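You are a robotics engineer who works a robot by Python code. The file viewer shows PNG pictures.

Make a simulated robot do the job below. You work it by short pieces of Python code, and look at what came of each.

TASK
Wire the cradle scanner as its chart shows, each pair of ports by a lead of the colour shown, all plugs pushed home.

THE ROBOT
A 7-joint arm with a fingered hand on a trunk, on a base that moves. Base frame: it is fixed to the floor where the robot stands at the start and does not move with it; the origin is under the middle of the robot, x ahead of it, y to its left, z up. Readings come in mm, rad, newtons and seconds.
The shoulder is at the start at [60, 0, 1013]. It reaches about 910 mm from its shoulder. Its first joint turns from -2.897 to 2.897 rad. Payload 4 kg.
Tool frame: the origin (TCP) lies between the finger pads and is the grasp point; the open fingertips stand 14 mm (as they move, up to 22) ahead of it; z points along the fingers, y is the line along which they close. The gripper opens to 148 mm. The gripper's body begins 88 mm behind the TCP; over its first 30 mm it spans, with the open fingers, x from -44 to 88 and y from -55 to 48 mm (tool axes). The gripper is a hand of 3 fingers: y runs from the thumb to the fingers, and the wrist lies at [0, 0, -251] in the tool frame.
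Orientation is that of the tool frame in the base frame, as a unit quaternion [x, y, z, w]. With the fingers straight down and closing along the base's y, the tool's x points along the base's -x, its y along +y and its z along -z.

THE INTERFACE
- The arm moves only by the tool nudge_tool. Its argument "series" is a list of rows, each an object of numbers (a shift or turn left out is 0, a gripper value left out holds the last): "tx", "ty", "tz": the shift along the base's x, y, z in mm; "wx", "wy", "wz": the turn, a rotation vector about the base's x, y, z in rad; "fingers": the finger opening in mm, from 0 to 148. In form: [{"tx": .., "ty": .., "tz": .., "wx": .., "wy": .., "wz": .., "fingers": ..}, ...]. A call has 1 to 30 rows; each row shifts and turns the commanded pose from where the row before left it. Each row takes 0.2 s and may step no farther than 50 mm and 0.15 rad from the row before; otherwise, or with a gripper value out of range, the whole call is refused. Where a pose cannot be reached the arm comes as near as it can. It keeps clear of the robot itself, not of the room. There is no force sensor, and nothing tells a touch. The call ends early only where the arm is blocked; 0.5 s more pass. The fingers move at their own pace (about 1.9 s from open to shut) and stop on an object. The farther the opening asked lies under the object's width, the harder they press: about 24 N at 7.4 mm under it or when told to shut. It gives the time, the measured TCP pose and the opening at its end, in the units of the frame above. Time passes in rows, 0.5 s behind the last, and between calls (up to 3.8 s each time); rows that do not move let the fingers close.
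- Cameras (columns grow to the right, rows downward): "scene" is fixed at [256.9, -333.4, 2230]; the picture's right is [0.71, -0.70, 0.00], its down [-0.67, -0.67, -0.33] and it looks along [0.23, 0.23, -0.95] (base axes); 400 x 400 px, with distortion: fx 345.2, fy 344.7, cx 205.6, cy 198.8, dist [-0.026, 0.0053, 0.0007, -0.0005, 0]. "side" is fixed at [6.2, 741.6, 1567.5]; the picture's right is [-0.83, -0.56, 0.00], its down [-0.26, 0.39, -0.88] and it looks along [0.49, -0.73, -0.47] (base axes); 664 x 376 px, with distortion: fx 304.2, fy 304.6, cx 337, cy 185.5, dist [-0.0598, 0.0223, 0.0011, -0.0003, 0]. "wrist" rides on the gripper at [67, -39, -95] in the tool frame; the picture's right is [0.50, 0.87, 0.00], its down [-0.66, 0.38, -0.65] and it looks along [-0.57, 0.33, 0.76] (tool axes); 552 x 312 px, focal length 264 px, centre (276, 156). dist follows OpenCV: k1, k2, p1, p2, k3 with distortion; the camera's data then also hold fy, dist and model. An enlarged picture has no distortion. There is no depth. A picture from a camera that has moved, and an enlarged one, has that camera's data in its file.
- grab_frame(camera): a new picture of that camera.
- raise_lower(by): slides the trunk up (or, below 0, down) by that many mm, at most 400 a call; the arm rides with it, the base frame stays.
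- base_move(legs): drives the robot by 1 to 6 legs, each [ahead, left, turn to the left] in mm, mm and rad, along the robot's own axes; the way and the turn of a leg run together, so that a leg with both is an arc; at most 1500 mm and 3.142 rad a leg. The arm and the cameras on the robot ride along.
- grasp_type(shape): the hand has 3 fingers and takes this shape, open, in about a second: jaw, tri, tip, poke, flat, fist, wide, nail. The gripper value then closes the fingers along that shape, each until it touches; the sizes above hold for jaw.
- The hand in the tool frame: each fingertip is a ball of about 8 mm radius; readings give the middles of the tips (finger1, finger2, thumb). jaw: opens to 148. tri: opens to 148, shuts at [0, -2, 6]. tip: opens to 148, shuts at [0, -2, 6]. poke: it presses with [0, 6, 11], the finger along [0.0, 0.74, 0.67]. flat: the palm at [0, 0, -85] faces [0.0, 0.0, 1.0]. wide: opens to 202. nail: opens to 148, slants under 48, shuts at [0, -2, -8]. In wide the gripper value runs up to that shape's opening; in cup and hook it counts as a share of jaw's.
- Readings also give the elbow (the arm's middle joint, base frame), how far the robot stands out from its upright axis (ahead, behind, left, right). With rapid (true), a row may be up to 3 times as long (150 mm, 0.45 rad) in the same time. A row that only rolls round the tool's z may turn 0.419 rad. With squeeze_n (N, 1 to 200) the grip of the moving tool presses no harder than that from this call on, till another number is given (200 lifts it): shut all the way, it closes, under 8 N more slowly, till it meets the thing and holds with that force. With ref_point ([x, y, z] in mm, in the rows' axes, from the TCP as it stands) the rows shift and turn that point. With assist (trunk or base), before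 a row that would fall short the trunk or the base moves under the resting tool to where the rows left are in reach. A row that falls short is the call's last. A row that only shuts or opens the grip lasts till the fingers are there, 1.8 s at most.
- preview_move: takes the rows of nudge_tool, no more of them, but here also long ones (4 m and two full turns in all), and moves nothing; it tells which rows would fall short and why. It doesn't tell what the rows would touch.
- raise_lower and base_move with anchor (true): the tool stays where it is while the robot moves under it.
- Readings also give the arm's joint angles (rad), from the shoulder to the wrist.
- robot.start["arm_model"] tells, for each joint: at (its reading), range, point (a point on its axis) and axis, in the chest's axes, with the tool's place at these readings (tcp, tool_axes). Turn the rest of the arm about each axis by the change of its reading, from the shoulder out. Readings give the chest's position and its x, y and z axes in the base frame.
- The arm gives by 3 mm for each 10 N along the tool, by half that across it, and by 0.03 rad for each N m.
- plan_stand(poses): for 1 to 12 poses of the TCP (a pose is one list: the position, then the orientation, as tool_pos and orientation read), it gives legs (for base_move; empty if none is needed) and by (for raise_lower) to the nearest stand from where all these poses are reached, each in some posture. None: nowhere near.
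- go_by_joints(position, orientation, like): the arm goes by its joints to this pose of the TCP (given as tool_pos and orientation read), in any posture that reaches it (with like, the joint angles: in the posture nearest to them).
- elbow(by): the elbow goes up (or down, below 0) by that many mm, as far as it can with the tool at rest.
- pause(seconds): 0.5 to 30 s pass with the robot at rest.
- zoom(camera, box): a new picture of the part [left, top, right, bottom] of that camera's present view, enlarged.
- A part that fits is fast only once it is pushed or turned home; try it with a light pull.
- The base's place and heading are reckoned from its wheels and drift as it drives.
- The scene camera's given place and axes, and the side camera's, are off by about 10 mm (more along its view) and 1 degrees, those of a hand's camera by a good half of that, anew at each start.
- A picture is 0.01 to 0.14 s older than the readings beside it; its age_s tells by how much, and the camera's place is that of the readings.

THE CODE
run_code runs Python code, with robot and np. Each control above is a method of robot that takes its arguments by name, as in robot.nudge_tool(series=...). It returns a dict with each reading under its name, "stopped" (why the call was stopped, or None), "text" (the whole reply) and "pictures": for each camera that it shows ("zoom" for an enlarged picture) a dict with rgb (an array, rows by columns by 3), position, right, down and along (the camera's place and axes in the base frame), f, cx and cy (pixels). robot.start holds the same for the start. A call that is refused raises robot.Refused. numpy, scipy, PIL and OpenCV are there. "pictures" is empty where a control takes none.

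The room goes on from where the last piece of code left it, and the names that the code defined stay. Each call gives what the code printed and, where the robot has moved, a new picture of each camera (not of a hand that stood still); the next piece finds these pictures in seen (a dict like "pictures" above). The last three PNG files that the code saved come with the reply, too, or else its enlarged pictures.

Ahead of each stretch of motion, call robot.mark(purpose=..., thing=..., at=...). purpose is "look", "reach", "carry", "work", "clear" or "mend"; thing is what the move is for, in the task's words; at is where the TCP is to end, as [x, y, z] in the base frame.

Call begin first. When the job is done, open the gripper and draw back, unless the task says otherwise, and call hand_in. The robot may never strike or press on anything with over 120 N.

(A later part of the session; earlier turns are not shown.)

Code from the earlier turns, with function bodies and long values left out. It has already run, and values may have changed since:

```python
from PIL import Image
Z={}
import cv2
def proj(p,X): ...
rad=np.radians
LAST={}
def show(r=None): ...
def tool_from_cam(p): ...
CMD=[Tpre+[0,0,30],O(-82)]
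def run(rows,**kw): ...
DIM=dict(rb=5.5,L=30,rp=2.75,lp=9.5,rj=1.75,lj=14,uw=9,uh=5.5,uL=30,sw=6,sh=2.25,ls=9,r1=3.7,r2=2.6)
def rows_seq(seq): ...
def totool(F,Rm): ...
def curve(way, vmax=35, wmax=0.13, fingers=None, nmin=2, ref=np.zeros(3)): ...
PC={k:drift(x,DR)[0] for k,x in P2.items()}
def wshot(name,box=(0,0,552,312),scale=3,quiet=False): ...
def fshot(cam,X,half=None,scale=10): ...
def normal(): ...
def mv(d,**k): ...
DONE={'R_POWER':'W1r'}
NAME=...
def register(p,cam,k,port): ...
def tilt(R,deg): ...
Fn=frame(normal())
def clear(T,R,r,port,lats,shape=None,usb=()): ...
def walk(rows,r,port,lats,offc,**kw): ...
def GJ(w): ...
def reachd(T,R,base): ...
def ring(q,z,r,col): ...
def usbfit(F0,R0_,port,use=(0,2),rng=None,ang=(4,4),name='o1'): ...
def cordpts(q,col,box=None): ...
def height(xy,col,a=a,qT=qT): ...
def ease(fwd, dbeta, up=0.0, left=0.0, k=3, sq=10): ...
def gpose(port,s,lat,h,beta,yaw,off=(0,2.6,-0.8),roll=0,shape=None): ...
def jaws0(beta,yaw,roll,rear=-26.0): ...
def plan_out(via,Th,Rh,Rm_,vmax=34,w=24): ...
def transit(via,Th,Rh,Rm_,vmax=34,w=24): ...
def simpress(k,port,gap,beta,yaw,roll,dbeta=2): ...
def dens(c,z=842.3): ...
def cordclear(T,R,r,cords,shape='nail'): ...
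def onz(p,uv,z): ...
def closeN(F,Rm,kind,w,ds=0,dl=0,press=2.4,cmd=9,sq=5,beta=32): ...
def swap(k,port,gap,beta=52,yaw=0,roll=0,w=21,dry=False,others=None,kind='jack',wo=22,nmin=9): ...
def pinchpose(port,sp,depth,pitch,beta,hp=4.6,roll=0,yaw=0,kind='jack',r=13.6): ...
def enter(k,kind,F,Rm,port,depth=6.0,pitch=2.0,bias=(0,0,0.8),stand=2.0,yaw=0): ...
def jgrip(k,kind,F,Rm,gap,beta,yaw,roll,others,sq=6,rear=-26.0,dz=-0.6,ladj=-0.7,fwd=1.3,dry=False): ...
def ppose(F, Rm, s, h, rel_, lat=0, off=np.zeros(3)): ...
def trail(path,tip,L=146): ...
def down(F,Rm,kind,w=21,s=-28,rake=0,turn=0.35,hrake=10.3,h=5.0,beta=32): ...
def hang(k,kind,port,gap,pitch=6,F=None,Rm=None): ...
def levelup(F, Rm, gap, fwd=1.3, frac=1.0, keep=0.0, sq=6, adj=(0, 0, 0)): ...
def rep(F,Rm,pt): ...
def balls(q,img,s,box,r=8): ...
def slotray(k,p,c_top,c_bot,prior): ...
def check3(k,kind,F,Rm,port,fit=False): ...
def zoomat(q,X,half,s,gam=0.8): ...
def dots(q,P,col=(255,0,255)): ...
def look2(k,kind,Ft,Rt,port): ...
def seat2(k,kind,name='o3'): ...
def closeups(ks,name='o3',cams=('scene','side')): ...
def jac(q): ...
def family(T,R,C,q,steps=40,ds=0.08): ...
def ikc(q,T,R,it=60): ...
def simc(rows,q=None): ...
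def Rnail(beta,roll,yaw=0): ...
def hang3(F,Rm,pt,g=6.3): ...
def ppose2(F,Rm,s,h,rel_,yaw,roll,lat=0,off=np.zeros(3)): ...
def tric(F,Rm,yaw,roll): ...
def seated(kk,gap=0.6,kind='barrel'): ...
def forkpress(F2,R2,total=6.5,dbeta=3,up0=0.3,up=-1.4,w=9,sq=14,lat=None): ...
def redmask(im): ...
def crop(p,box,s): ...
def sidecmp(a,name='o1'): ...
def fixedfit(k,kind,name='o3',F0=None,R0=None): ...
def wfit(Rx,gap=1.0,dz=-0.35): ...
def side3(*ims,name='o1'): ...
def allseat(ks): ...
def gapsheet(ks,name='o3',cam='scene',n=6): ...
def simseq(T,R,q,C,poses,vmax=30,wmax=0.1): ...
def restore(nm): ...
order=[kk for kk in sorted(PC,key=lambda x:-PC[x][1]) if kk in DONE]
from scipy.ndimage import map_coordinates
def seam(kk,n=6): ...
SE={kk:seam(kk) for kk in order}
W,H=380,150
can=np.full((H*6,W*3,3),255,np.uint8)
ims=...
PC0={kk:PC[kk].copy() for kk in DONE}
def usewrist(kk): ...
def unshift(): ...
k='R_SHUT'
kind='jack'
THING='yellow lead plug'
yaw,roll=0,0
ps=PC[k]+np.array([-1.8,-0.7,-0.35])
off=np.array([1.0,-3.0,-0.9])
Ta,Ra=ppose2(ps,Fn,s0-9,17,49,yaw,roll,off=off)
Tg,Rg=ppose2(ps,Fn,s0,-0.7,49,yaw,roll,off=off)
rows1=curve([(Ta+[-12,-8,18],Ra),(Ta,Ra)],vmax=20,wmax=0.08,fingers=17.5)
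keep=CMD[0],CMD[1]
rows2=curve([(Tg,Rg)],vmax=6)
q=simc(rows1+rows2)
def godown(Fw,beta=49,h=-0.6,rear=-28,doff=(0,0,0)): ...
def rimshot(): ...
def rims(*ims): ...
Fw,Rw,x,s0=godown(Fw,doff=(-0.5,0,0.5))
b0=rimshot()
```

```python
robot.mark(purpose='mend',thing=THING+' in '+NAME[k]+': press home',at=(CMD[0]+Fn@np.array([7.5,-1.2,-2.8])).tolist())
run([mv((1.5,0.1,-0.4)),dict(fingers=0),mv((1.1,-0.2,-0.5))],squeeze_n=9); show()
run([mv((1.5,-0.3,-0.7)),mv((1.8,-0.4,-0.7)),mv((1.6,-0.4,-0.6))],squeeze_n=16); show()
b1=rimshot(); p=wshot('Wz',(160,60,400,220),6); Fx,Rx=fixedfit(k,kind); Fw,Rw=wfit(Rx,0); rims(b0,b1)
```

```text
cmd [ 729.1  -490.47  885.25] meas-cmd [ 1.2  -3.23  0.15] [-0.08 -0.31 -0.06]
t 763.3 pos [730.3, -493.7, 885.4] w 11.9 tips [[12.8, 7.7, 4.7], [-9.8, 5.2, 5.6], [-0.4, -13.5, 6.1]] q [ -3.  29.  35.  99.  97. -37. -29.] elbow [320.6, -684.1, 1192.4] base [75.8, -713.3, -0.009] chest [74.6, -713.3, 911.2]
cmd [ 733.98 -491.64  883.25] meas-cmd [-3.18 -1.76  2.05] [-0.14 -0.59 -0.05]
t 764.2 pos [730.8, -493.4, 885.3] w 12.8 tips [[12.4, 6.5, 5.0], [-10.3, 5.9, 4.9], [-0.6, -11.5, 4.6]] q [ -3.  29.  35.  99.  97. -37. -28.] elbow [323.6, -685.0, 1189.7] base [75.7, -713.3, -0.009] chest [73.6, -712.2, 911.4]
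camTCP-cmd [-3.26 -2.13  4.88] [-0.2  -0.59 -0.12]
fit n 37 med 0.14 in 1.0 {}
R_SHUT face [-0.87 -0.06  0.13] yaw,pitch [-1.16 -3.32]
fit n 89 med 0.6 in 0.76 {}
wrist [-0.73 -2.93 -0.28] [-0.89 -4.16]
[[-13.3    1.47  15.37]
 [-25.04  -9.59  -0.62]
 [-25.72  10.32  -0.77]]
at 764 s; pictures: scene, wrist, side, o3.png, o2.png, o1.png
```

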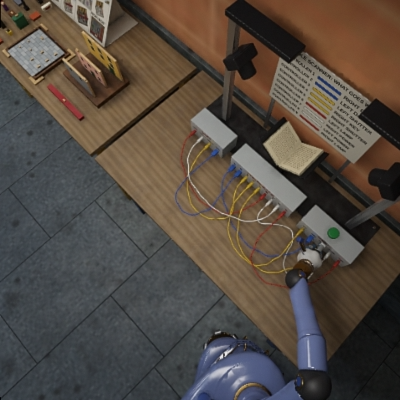

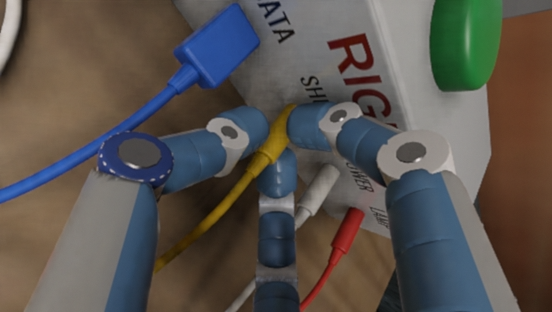

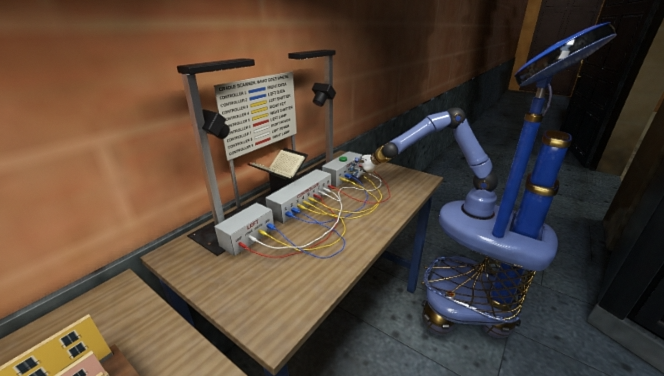

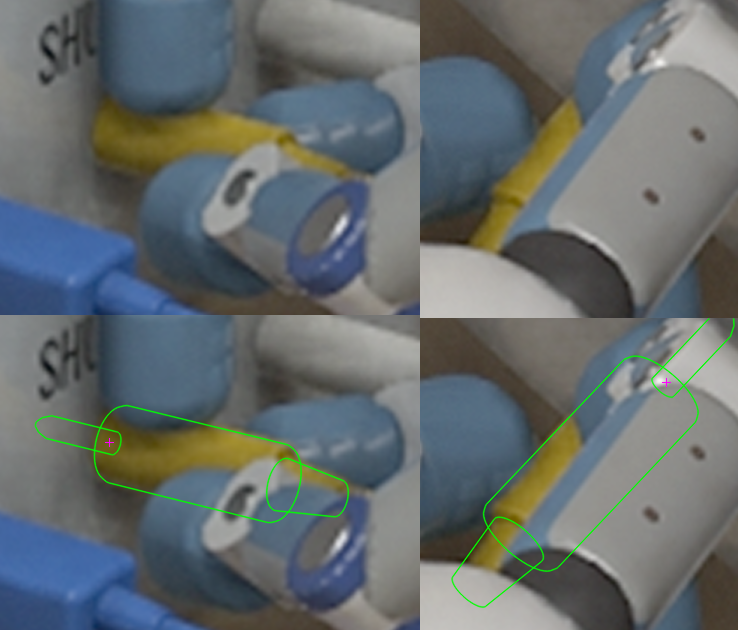

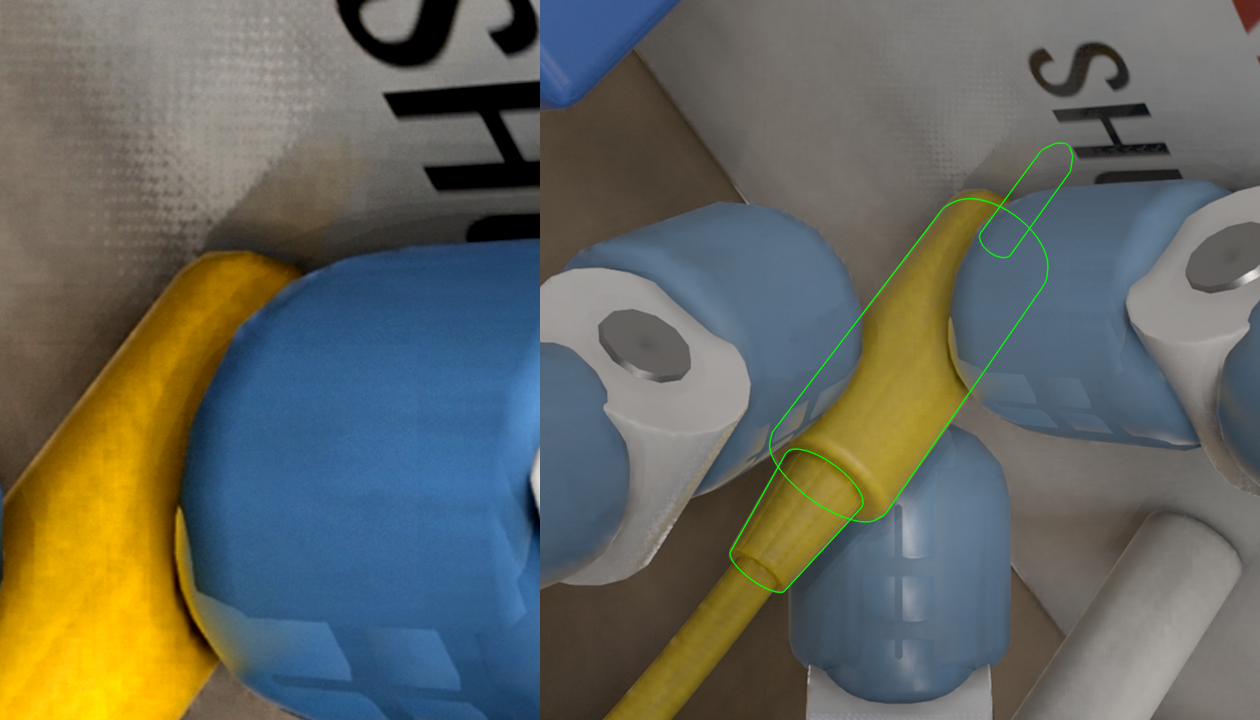

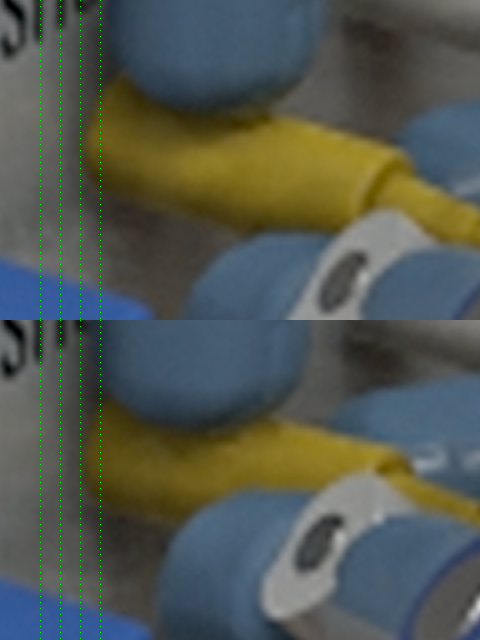

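```python
run([mv((0.1,-0.1,-1.0)),mv((0.4,-0.2,-1.0)),mv((0.9,-0.1,-0.6))],squeeze_n=17); show()
b2=rimshot(); p=wshot('Wz',(160,60,400,220),6); Fx,Rx=fixedfit(k,kind); Fw,Rw=wfit(Rx,0); rims(b0,b1,b2)
```

```text
cmd [ 735.37 -492.07  880.65] meas-cmd [-3.37  0.07  4.95] [ 0.   -0.81  0.04]
t 765.0 pos [732.0, -492.0, 885.6] w 12.7 tips [[12.4, 6.5, 5.0], [-10.3, 5.9, 4.9], [-0.6, -11.5, 4.6]] q [ -3.  29.  35.  99.  96. -37. -28.] elbow [322.4, -684.7, 1191.3] base [75.7, -713.3, -0.009] chest [73.2, -712.3, 911.5]
camTCP-cmd [-4.5  -0.66  4.92] [-0.06 -0.72 -0.09]
fit n 33 med 0.41 in 0.97 {}
R_SHUT face [-0.43 -0.09  0.17] yaw,pitch [-1.02 -2.77]
fit n 91 med 0.06 in 0.98 {}
wrist [-1.42 -0.4  -0.38] [-0.77 -2.77]
[[-11.98   0.01  13.31]
 [-24.08 -10.99  -2.45]
 [-24.74   8.93  -2.53]]
at 765 s; pictures: scene, wrist, side, o3.png, o2.png, o1.png
```

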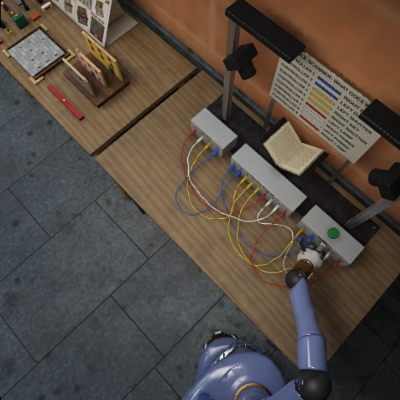

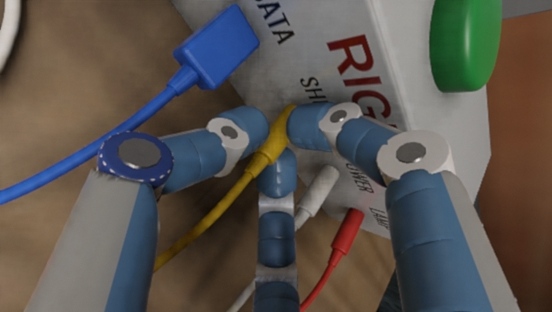

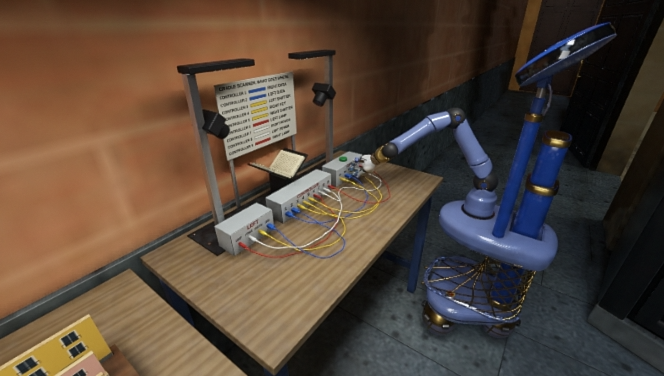

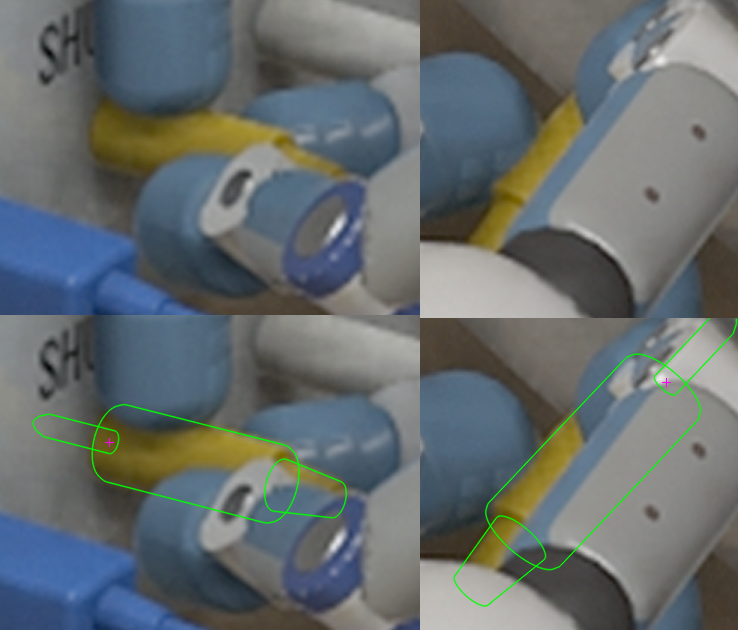

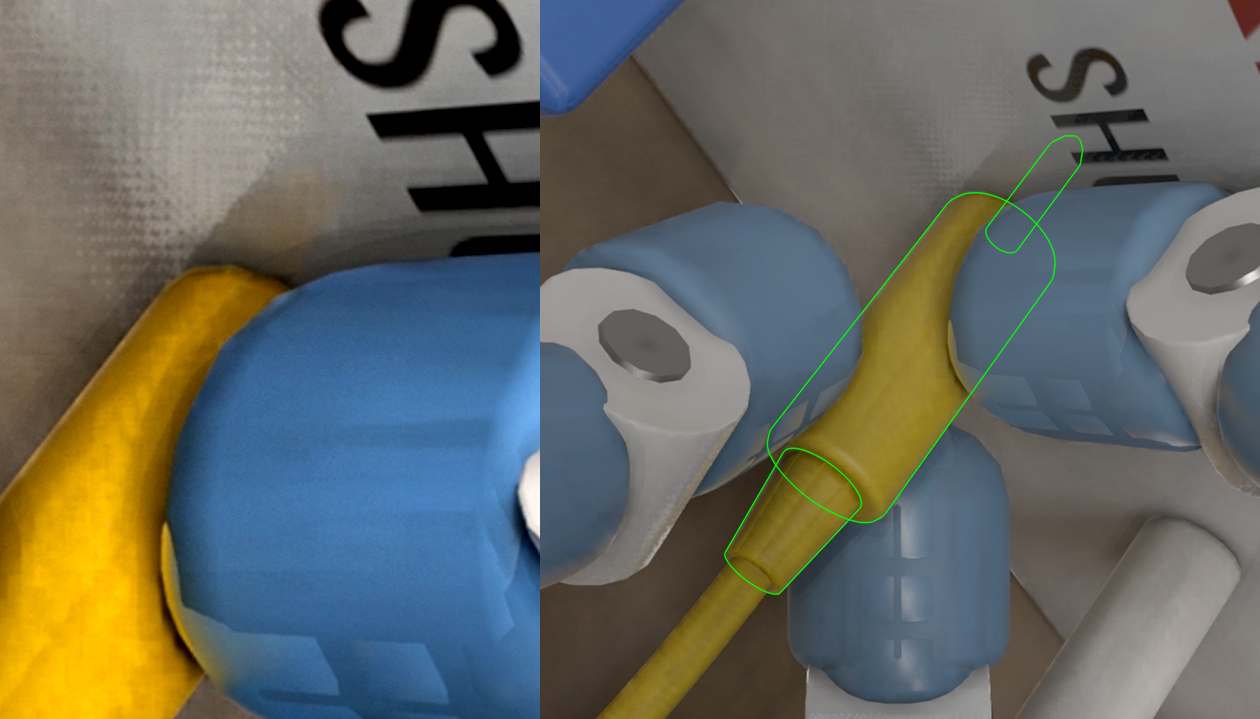

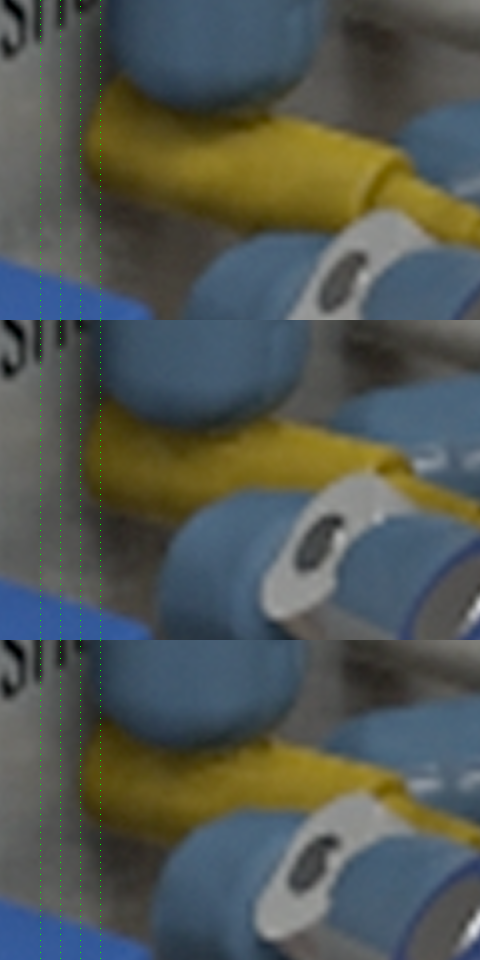

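```python
def square(Fw,dpitch,dz,dx=0.3,dy=0,n=3,sq=17):
    Ft_=totool(Fw,Fn)[0]; P0=CMD[0]+CMD[1]@Ft_; R0=CMD[1].copy(); seq=[]
    for i in range(1,n+1):
        f=i/n; R_=tilt(R0,dpitch*f); seq.append((P0+Fn@np.array([dx,dy,dz])*f-R_@Ft_,R_,None))
    run(rows_seq(seq),squeeze_n=sq); show()
square(Fw,2.8,3.2,dx=0.5,dy=-0.5)
b3=rimshot(); p=wshot('Wz',(160,60,400,220),6); Fx,Rx=fixedfit(k,kind); Fw,Rw=wfit(Rx,0); rims(b0,b2,b3)
```

```text
cmd [ 735.57 -492.57  882.67] meas-cmd [-3.77 -0.73  2.63] [ 0.02 -0.5   0.09]
t 766.1 pos [731.8, -493.3, 885.3] w 12.3 tips [[12.4, 6.5, 5.0], [-10.3, 5.9, 4.9], [-0.6, -11.5, 4.6]] q [ -4.  29.  33. 101.  90. -36. -21.] elbow [322.0, -683.1, 1191.7] base [75.8, -713.3, -0.009] chest [73.6, -712.2, 911.4]
camTCP-cmd [-3.31 -0.54  2.8 ] [-0.11 -0.53  0.  ]
fit n 23 med 0.03 in 1.0 {}
R_SHUT face [ 0.11 -0.12  0.19] yaw,pitch [-0.17 -0.47]
fit n 90 med 0.08 in 0.96 {}
wrist [ 0.26 -0.86 -0.31] [ 0.33 -0.79]
[[-12.15   0.37  14.11]
 [-24.27 -10.42  -1.78]
 [-24.58   9.5   -1.87]]
at 766 s; pictures: scene, wrist, side, o3.png, o2.png, o1.png
```

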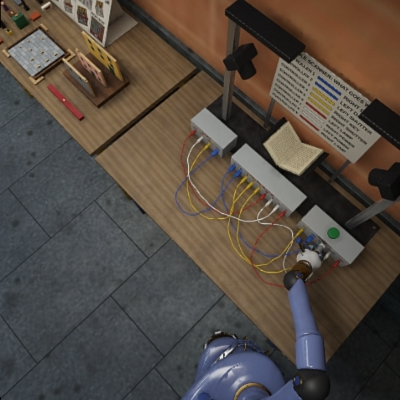

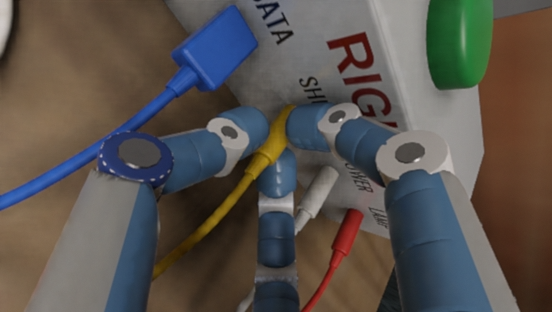

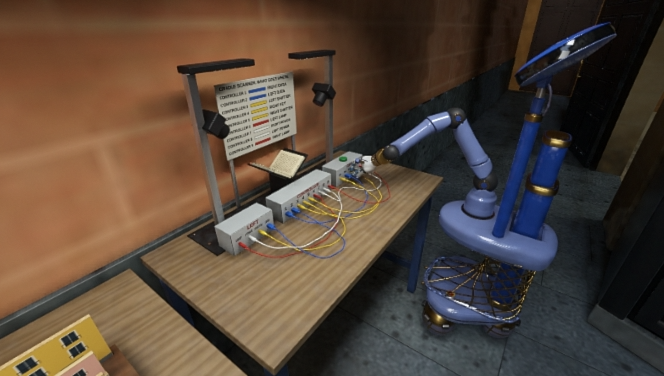

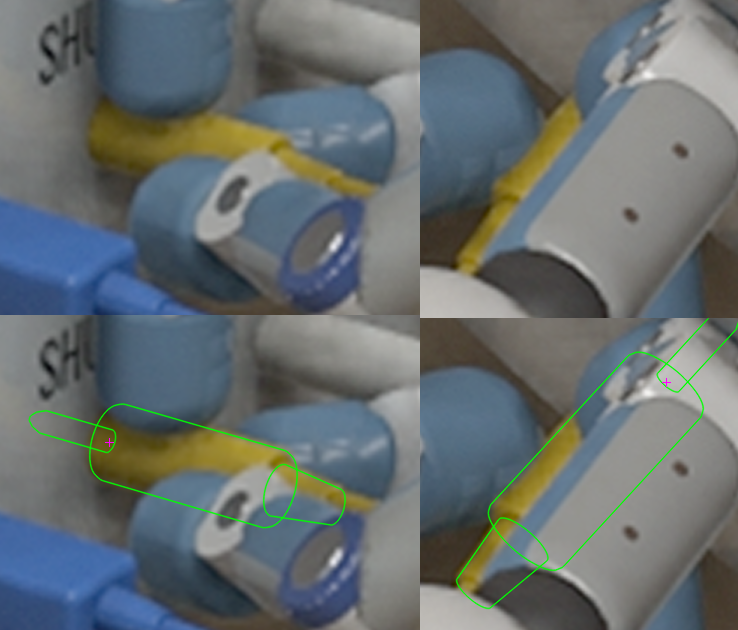

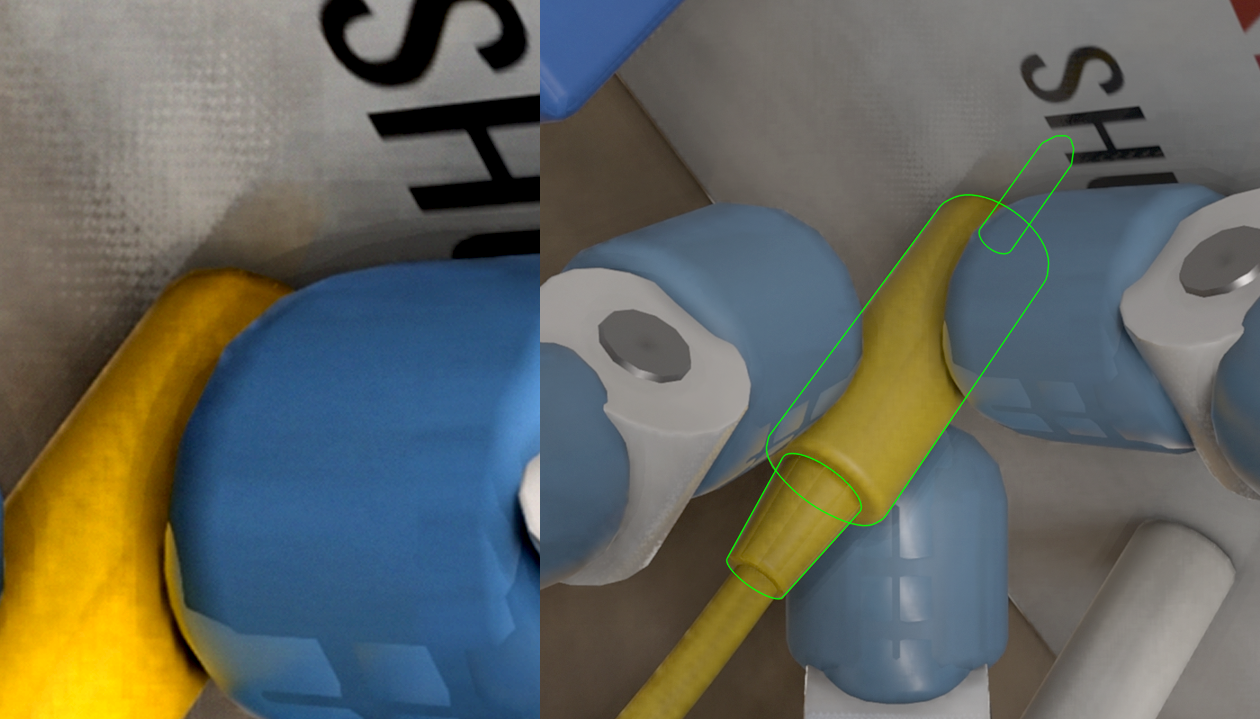

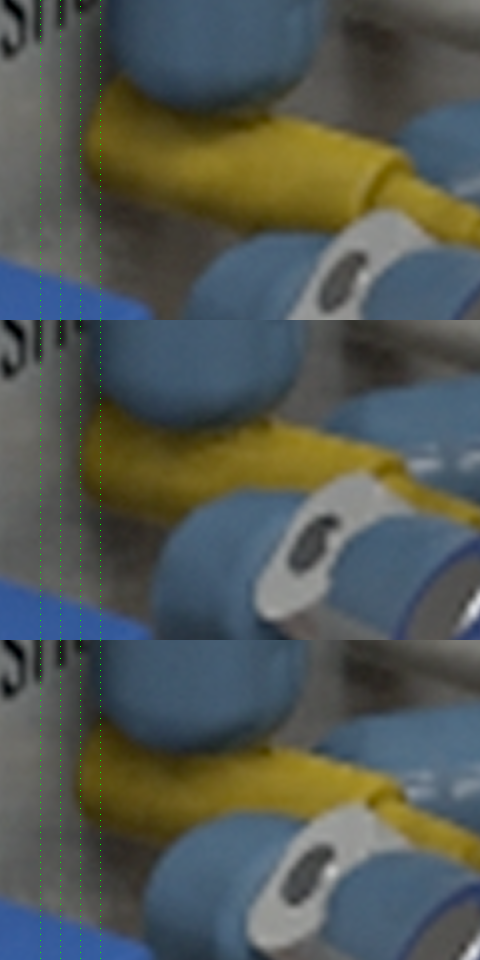

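```python
d=np.array([728.7,-491.1,885.6])-CMD[0]
robot.mark(purpose='work',thing='light pull on the yellow lead plug in '+NAME[k],at=(CMD[0]+d).tolist())
run([dict(tx=float(d[0]*f),ty=float(d[1]*f),tz=float(d[2]*f)) for f in(0.35,0.4,0.25)]); show()
b4=rimshot(); p=wshot('Wz',(160,60,400,220),6); Fx,Rx=fixedfit(k,kind); Fw,Rw=wfit(Rx,0); rims(b0,b3,b4)
```

```text
cmd [ 728.7 -491.1  885.6] meas-cmd [ 2.2 -1.4 -0.4] [-0.04 -0.54 -0.06]
t 766.9 pos [730.9, -492.5, 885.2] w 12.1 tips [[12.4, 6.5, 5.0], [-9.2, 5.9, 4.8], [-0.6, -11.5, 4.6]] q [ -4.  28.  33. 102.  90. -36. -21.] elbow [322.3, -679.9, 1192.0] base [76.0, -713.3, -0.009] chest [74.2, -712.9, 912.3]
camTCP-cmd [ 2.4  -0.9  -0.37] [-0.16 -0.53 -0.13]
fit n 32 med 0.05 in 1.0 {}
R_SHUT face [ 0.31 -0.17  0.23] yaw,pitch [ 0.6  -1.16]
fit n 89 med 0.07 in 0.96 {}
wrist [-0.1   0.54 -0.34] [ 0.75 -1.28]
[[-13.09   0.13  13.77]
 [-24.69 -10.01  -1.39]
 [-25.29   9.37  -2.32]]
at 767 s; pictures: scene, wrist, side, o3.png, o2.png, o1.png
```

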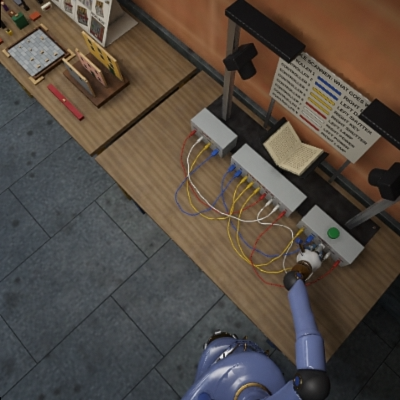

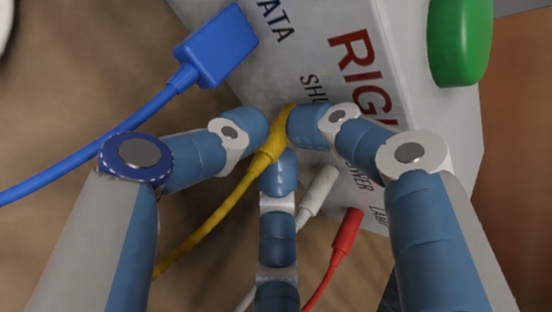

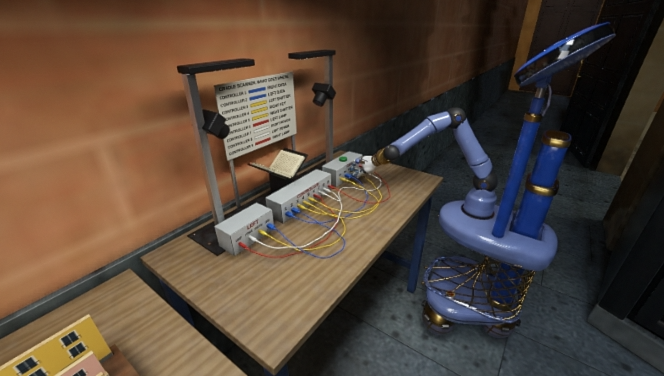

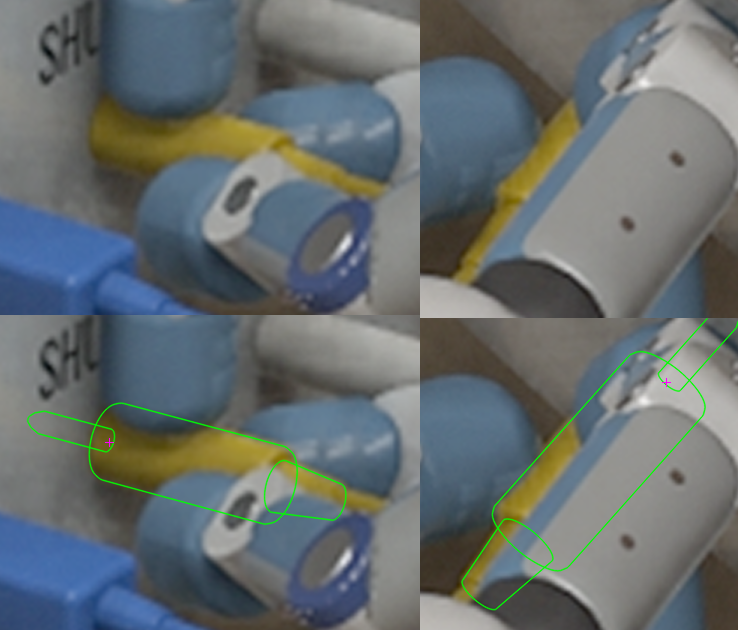

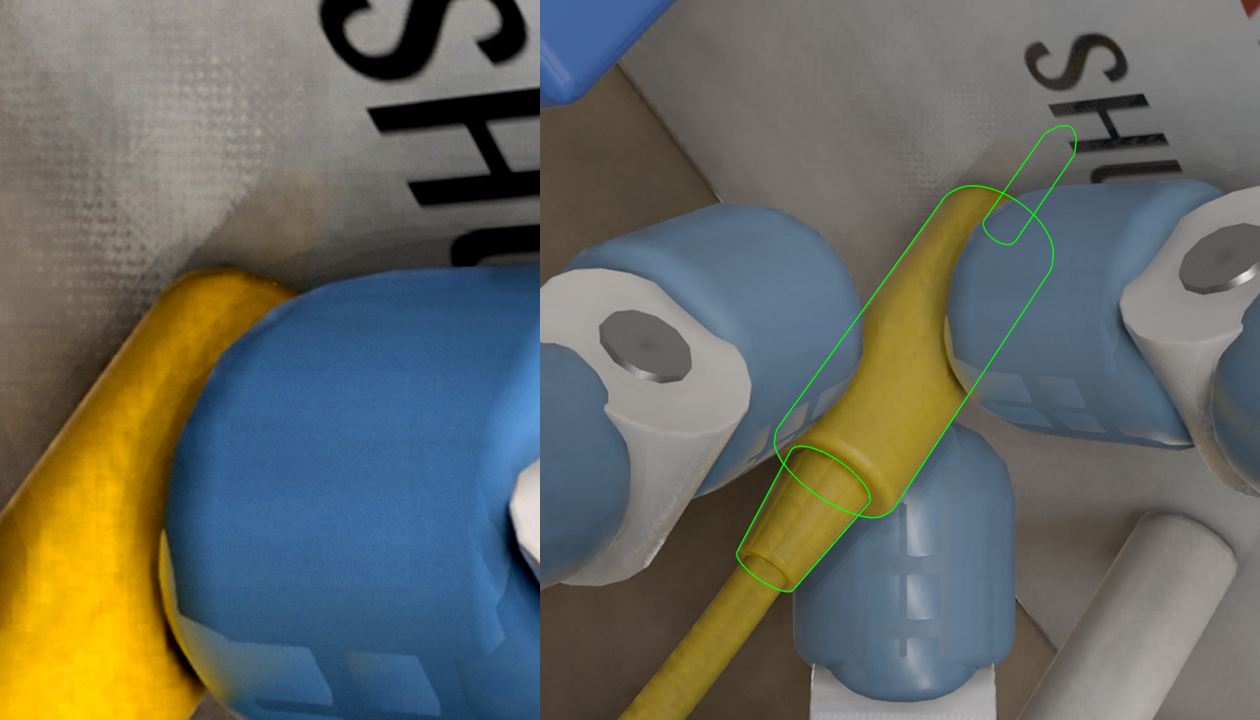

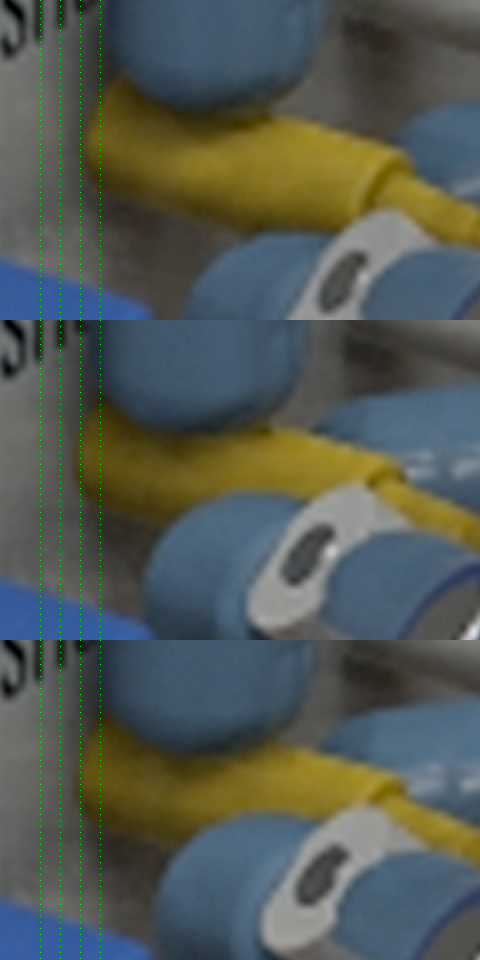

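```python
T0,R0=CMD[0].copy(),CMD[1].copy(); zt=R0[:,2]; kprev=k
unshift(); k='R_KEY'; usewrist(k); yaw,roll=0,0
ps=PC[k]+np.array([-0.9,-0.5,-0.35]); off=np.array([1.5,-2.2,-1.2])
s0=jaws0(49,yaw,roll,-28); Ta,Ra=ppose2(ps,Fn,s0-9,17,49,yaw,roll,off=off); Tg,Rg=ppose2(ps,Fn,s0,-0.7,49,yaw,roll,off=off)
Tv=(T0+Ta)/2; Tv[0]=Ta[0]-12; Tv[2]=Ta[2]+16
rows1=curve([(T0-zt*13+[0,0,7],R0),(Tv,Ra),(Ta,Ra)],vmax=14,wmax=0.06)
q=simc(rows1); print(q.round(0)[::2]); print(clear(Tg+off,Rg,17,ps,[-45.5],shape='jaw',usb=(-45.5,)))
walk(rows1,17.5,ps,[0,-45.5,-91],off,shape='jaw',usb=(-45.5,))
assert np.abs(np.diff(q[:,:7],axis=0)).max()<16 and q[:,7].max()<0.5
robot.mark(purpose='clear',thing='yellow lead plug in '+NAME[kprev],at=(T0-zt*13+[0,0,7]).tolist())
run([dict(fingers=18.5,tz=0.5)])
robot.mark(purpose='mend',thing='yellow lead plug in '+NAME[k]+': press fully home',at=Ta.tolist())
run(rows1); show(); p=wshot('Wz',(160,60,400,220),6); Fx,Rx=fixedfit(k,kind); Fw,Rw=wfit(Fn.copy(),0.6)
keepPC=PC[k].copy(); unshift(); allseat(['R_DATA','R_SHUT','R_POWER','R_LAMP']); PC[k]=keepPC
```

```text
[[  -4.   27.   34.  102.   92.  -37.  -23.    0.  314. -680. 1198.]
 [  -4.   25.   36.  101.   98.  -38.  -27.    0.  303. -681. 1204.]
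 [  -6.   27.   38.   97.  103.  -43.  -32.    0.  309. -672. 1199.]
 [  -9.   30.   38.   93.  103.  -46.  -32.    0.  321. -659. 1190.]
 [ -13.   34.   38.   88.  102.  -49.  -32.    0.  336. -644. 1175.]]
{-45.5: (7.1, 2.4), 'table': 25.8, 'panel': 3.6}
{0: (50.3, 40.2), -45.5: (9.7, 6.5), -91: (-0.6, 6.8), 'table': 31.8, 'panel': 5.7}
{0: (55.4, 45.2), -45.5: (15.4, 13.4), -91: (5.0, 7.7), 'table': 41.5, 'panel': 12.2}
{0: (53.0, 45.1), -45.5: (16.7, 15.6), -91: (9.2, 9.7), 'table': 48.6, 'panel': 16.7}
{0: (46.0, 42.1), -45.5: (15.9, 15.3), -91: (13.6, 13.6), 'table': 54.5, 'panel': 20.5}
{0: (37.2, 33.8), -45.5: (18.2, 17.7), -91: (23.8, 22.2), 'table': 58.4, 'panel': 23.1}
{0: (29.1, 27.3), -45.5: (21.5, 21.0), -91: (32.2, 30.0), 'table': 59.2, 'panel': 23.7}
{0: (21.0, 19.8), -45.5: (17.0, 16.6), -91: (39.5, 35.7), 'table': 57.6, 'panel': 22.4}
{0: (12.6, 12.7), -45.5: (15.2, 14.6), -91: (45.8, 42.1), 'table': 53.6, 'panel': 19.6}
{0: (7.7, 8.3), -45.5: (15.2, 14.6), -91: (51.8, 44.6), 'table': 47.4, 'panel': 15.1}
{0: (7.5, 9.5), -45.5: (15.8, 14.5), -91: (55.3, 46.4), 'table': 43.3, 'panel': 12.3}
cmd [ 728.7 -491.1  886.1] meas-cmd [ 2.1 -1.2 -1.2] [-0.05 -0.15  0.02]
cmd [ 718.66 -398.44  903.87] meas-cmd [ 1.74 -1.16 -1.37] [ 0.2  -0.14 -0.21]
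t 770.5 pos [720.4, -399.6, 902.5] w 18.2 tips [[14.4, 8.5, 5.8], [-14.3, 7.4, 5.5], [-0.1, -16.0, 6.2]] q [-14.  35.  37.  87. 102. -49. -32.] elbow [340.0, -638.8, 1172.0] base [75.8, -713.3, -0.009] chest [74.2, -713.0, 912.3]
camTCP-cmd [ 1.79 -1.06 -0.06] [ 0.22 -0.05 -0.22]
fit n 44 med 0.32 in 0.98 {}
R_KEY face [-0.74  0.02  0.03] yaw,pitch [-1.84 -0.48]
fit n 87 med 0.48 in 0.97 {}
wrist [ 0.8  -0.53 -0.36] [-0.23  0.77]
[[-22.41   0.82  33.79]
 [-39.53 -12.51  14.97]
 [-38.62  14.85  15.06]]
R_DATA B1r scene 0.12 (yaw -0.5) side 0.37 (yaw 0.6)
R_SHUT Y3r scene 0.53 (yaw 0.4) side 0.17 (yaw -0.2)
R_POWER W1r scene 0.10 (yaw 0.5) side 0.12 (yaw 1.5)
R_LAMP R2r scene 0.55 (yaw 1.2) side hidden
at 770 s; pictures: scene, wrist, side, o3.png, o2.png
```

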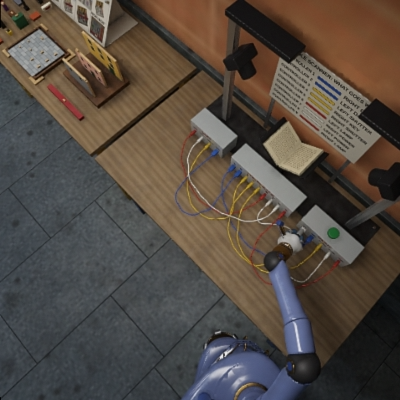

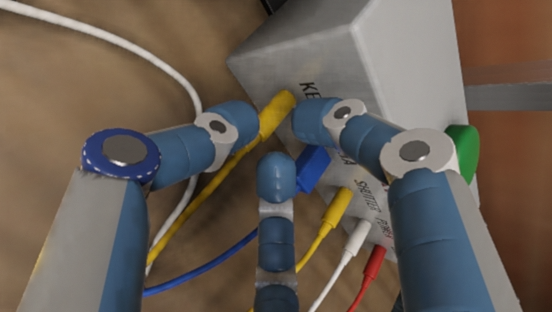

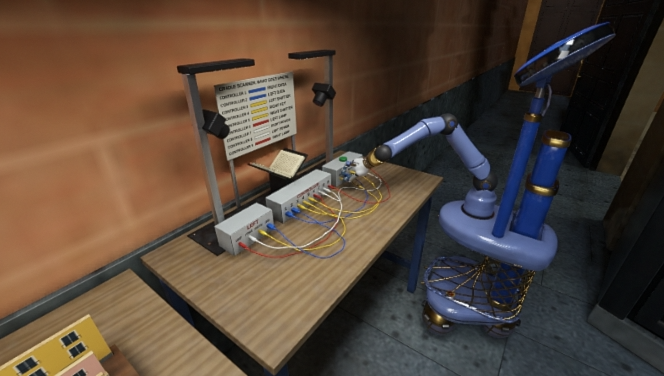

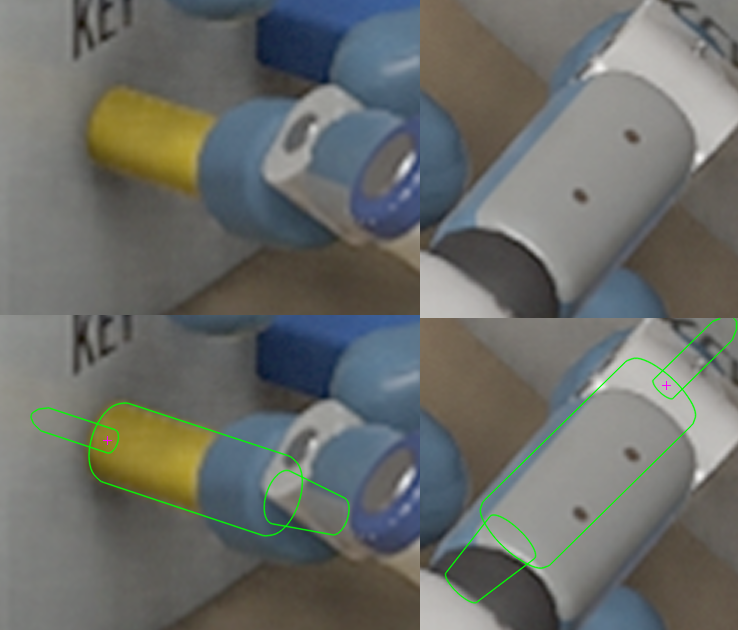

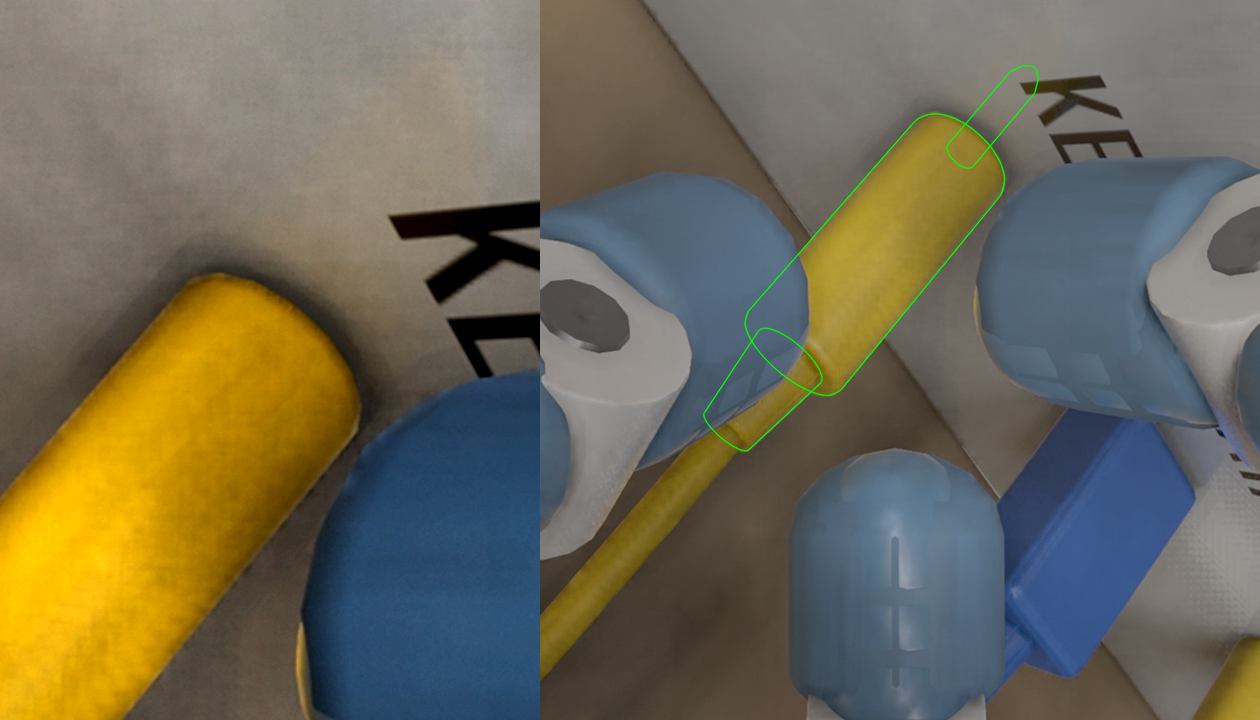

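```python
Fw,Rw,x,s0=godown(Fw+np.array([0,0,0.8]),doff=(-0.5,0,0.0)); b0=rimshot()
```

```text
[ 10.89  -1.33 -18.46]
cmd [ 729.55 -399.77  885.41] meas-cmd [ 1.65 -3.63 -0.91] [ 0.31 -0.06  0.08]
t 772.2 pos [731.2, -403.4, 884.5] w 17.9 tips [[14.4, 8.5, 5.8], [-14.3, 7.4, 5.5], [-0.1, -16.0, 6.2]] q [-14.  37.  36.  86.  99. -47. -30.] elbow [351.2, -639.1, 1161.4] base [75.8, -713.3, -0.009] chest [74.3, -712.9, 912.3]
camTCP-cmd [ 2.55 -2.46 -0.37] [ 0.18 -0.16 -0.07]
fit n 43 med 0.13 in 1.0 {}
R_KEY face [-0.53 -0.11  0.13] yaw,pitch [-1.61  0.03]
fit n 110 med 0.48 in 0.98 {}
wrist [ 0.3   0.44 -0.32] [-0.41  0.27]
[[-10.6   -2.64  14.74]
 [-27.44 -16.08  -4.24]
 [-26.69  11.29  -4.16]]
tripod centre in plug axes [-23.77  -2.51  -0.65]
want -25.043161528677427
at 772 s; pictures: scene, wrist, side, o3.png, o2.png
```

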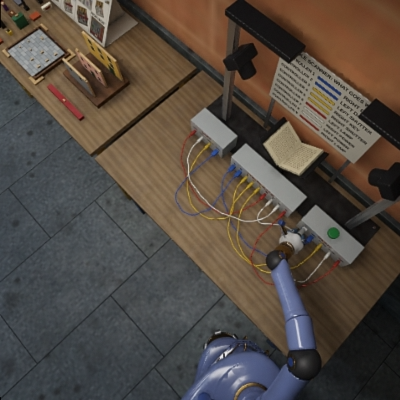

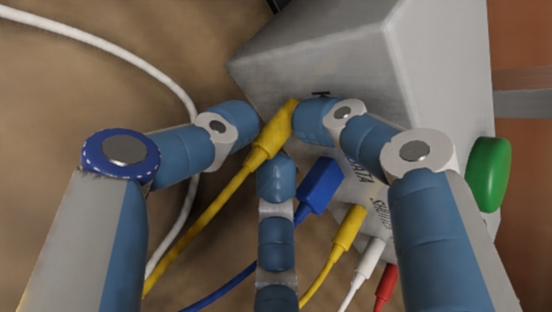

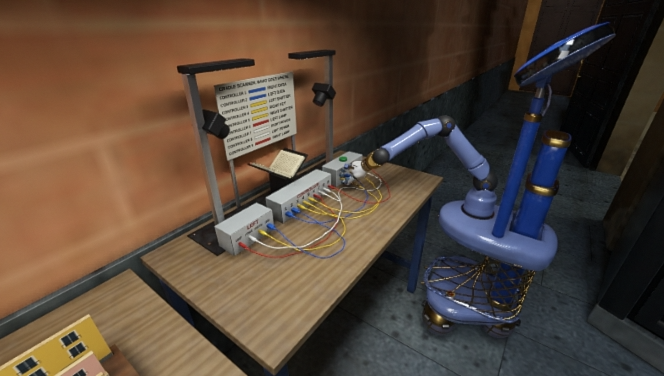

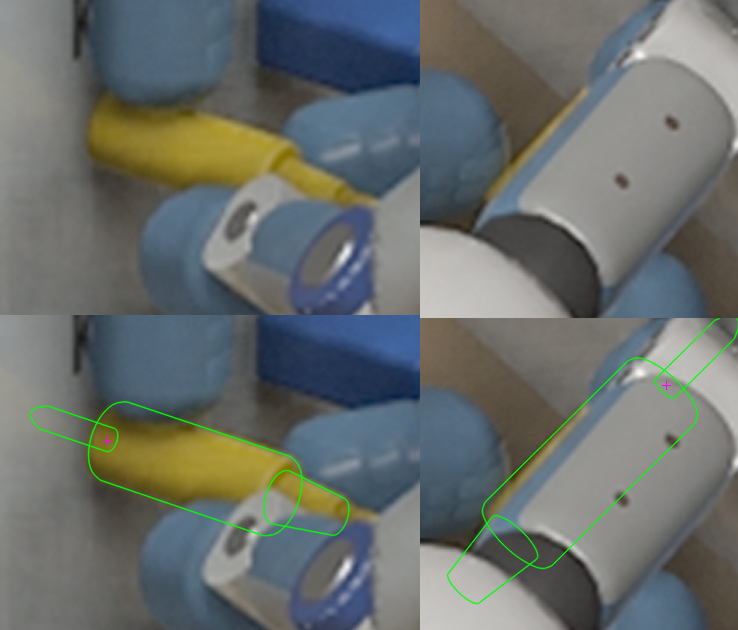

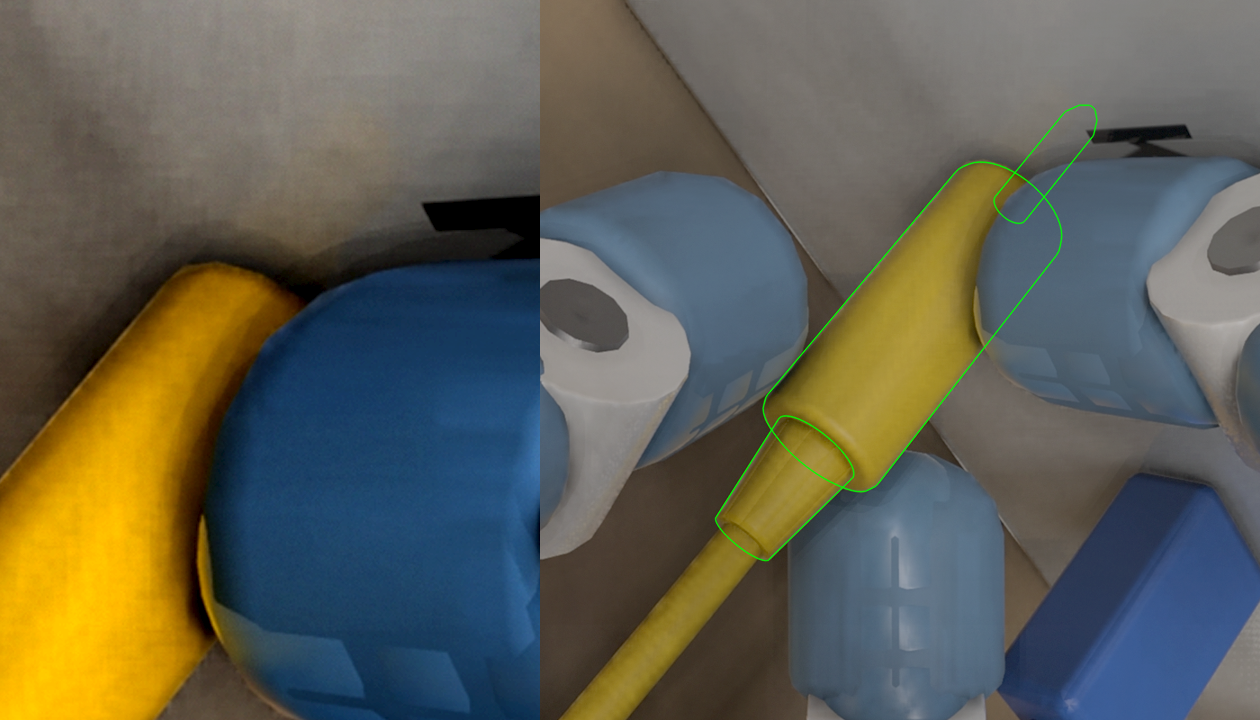

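```python
print(k,kind,THING,CMD[0],LAST.get('opening'),LAST.keys())
robot.mark(purpose='mend',thing=THING+' in '+NAME[k]+': grip its body',at=(CMD[0]+Fn@np.array([-0.8,1.8,0])).tolist())
run([mv((-0.8,1.8,0))]); wshot('Wz',(160,60,400,220),6)
Fw,Rw=wfit(Fn.copy(),0.9); x=tric(Fw,Rw,yaw,roll); print(x)
```

```text
R_KEY jack yellow lead plug [ 729.55 -399.77  885.41] None dict_keys(['stopped', 'text', 'clock', 'tool_pos', 'orientation', 'width', 'shape', 'fingertips', 'joint angles', 'elbow', "joints allow a turn about the tool's z of", 'trunk travel left (down, up)', 'robot x, y, heading', 'stands out', 'chest position', 'chest axes', 'pictures'])
cmd [ 728.78 -397.96  885.41] meas-cmd [ 0.22 -2.84 -0.61] [ 0.26 -0.1  -0.06]
camTCP-cmd [ 1.35 -2.09 -0.34] [ 0.19 -0.09 -0.12]
fit n 113 med 0.42 in 0.94 {}
wrist [ 0.32  0.13 -0.28] [-0.51 -0.06]
[[-12.7   -0.24  14.66]
 [-29.45 -13.69  -4.41]
 [-28.72  13.68  -4.32]]
tripod centre in plug axes [-25.81  -0.12  -0.8 ]
[-25.81  -0.12  -0.8 ]
at 773 s; pictures: scene, wrist, side, o2.png
```

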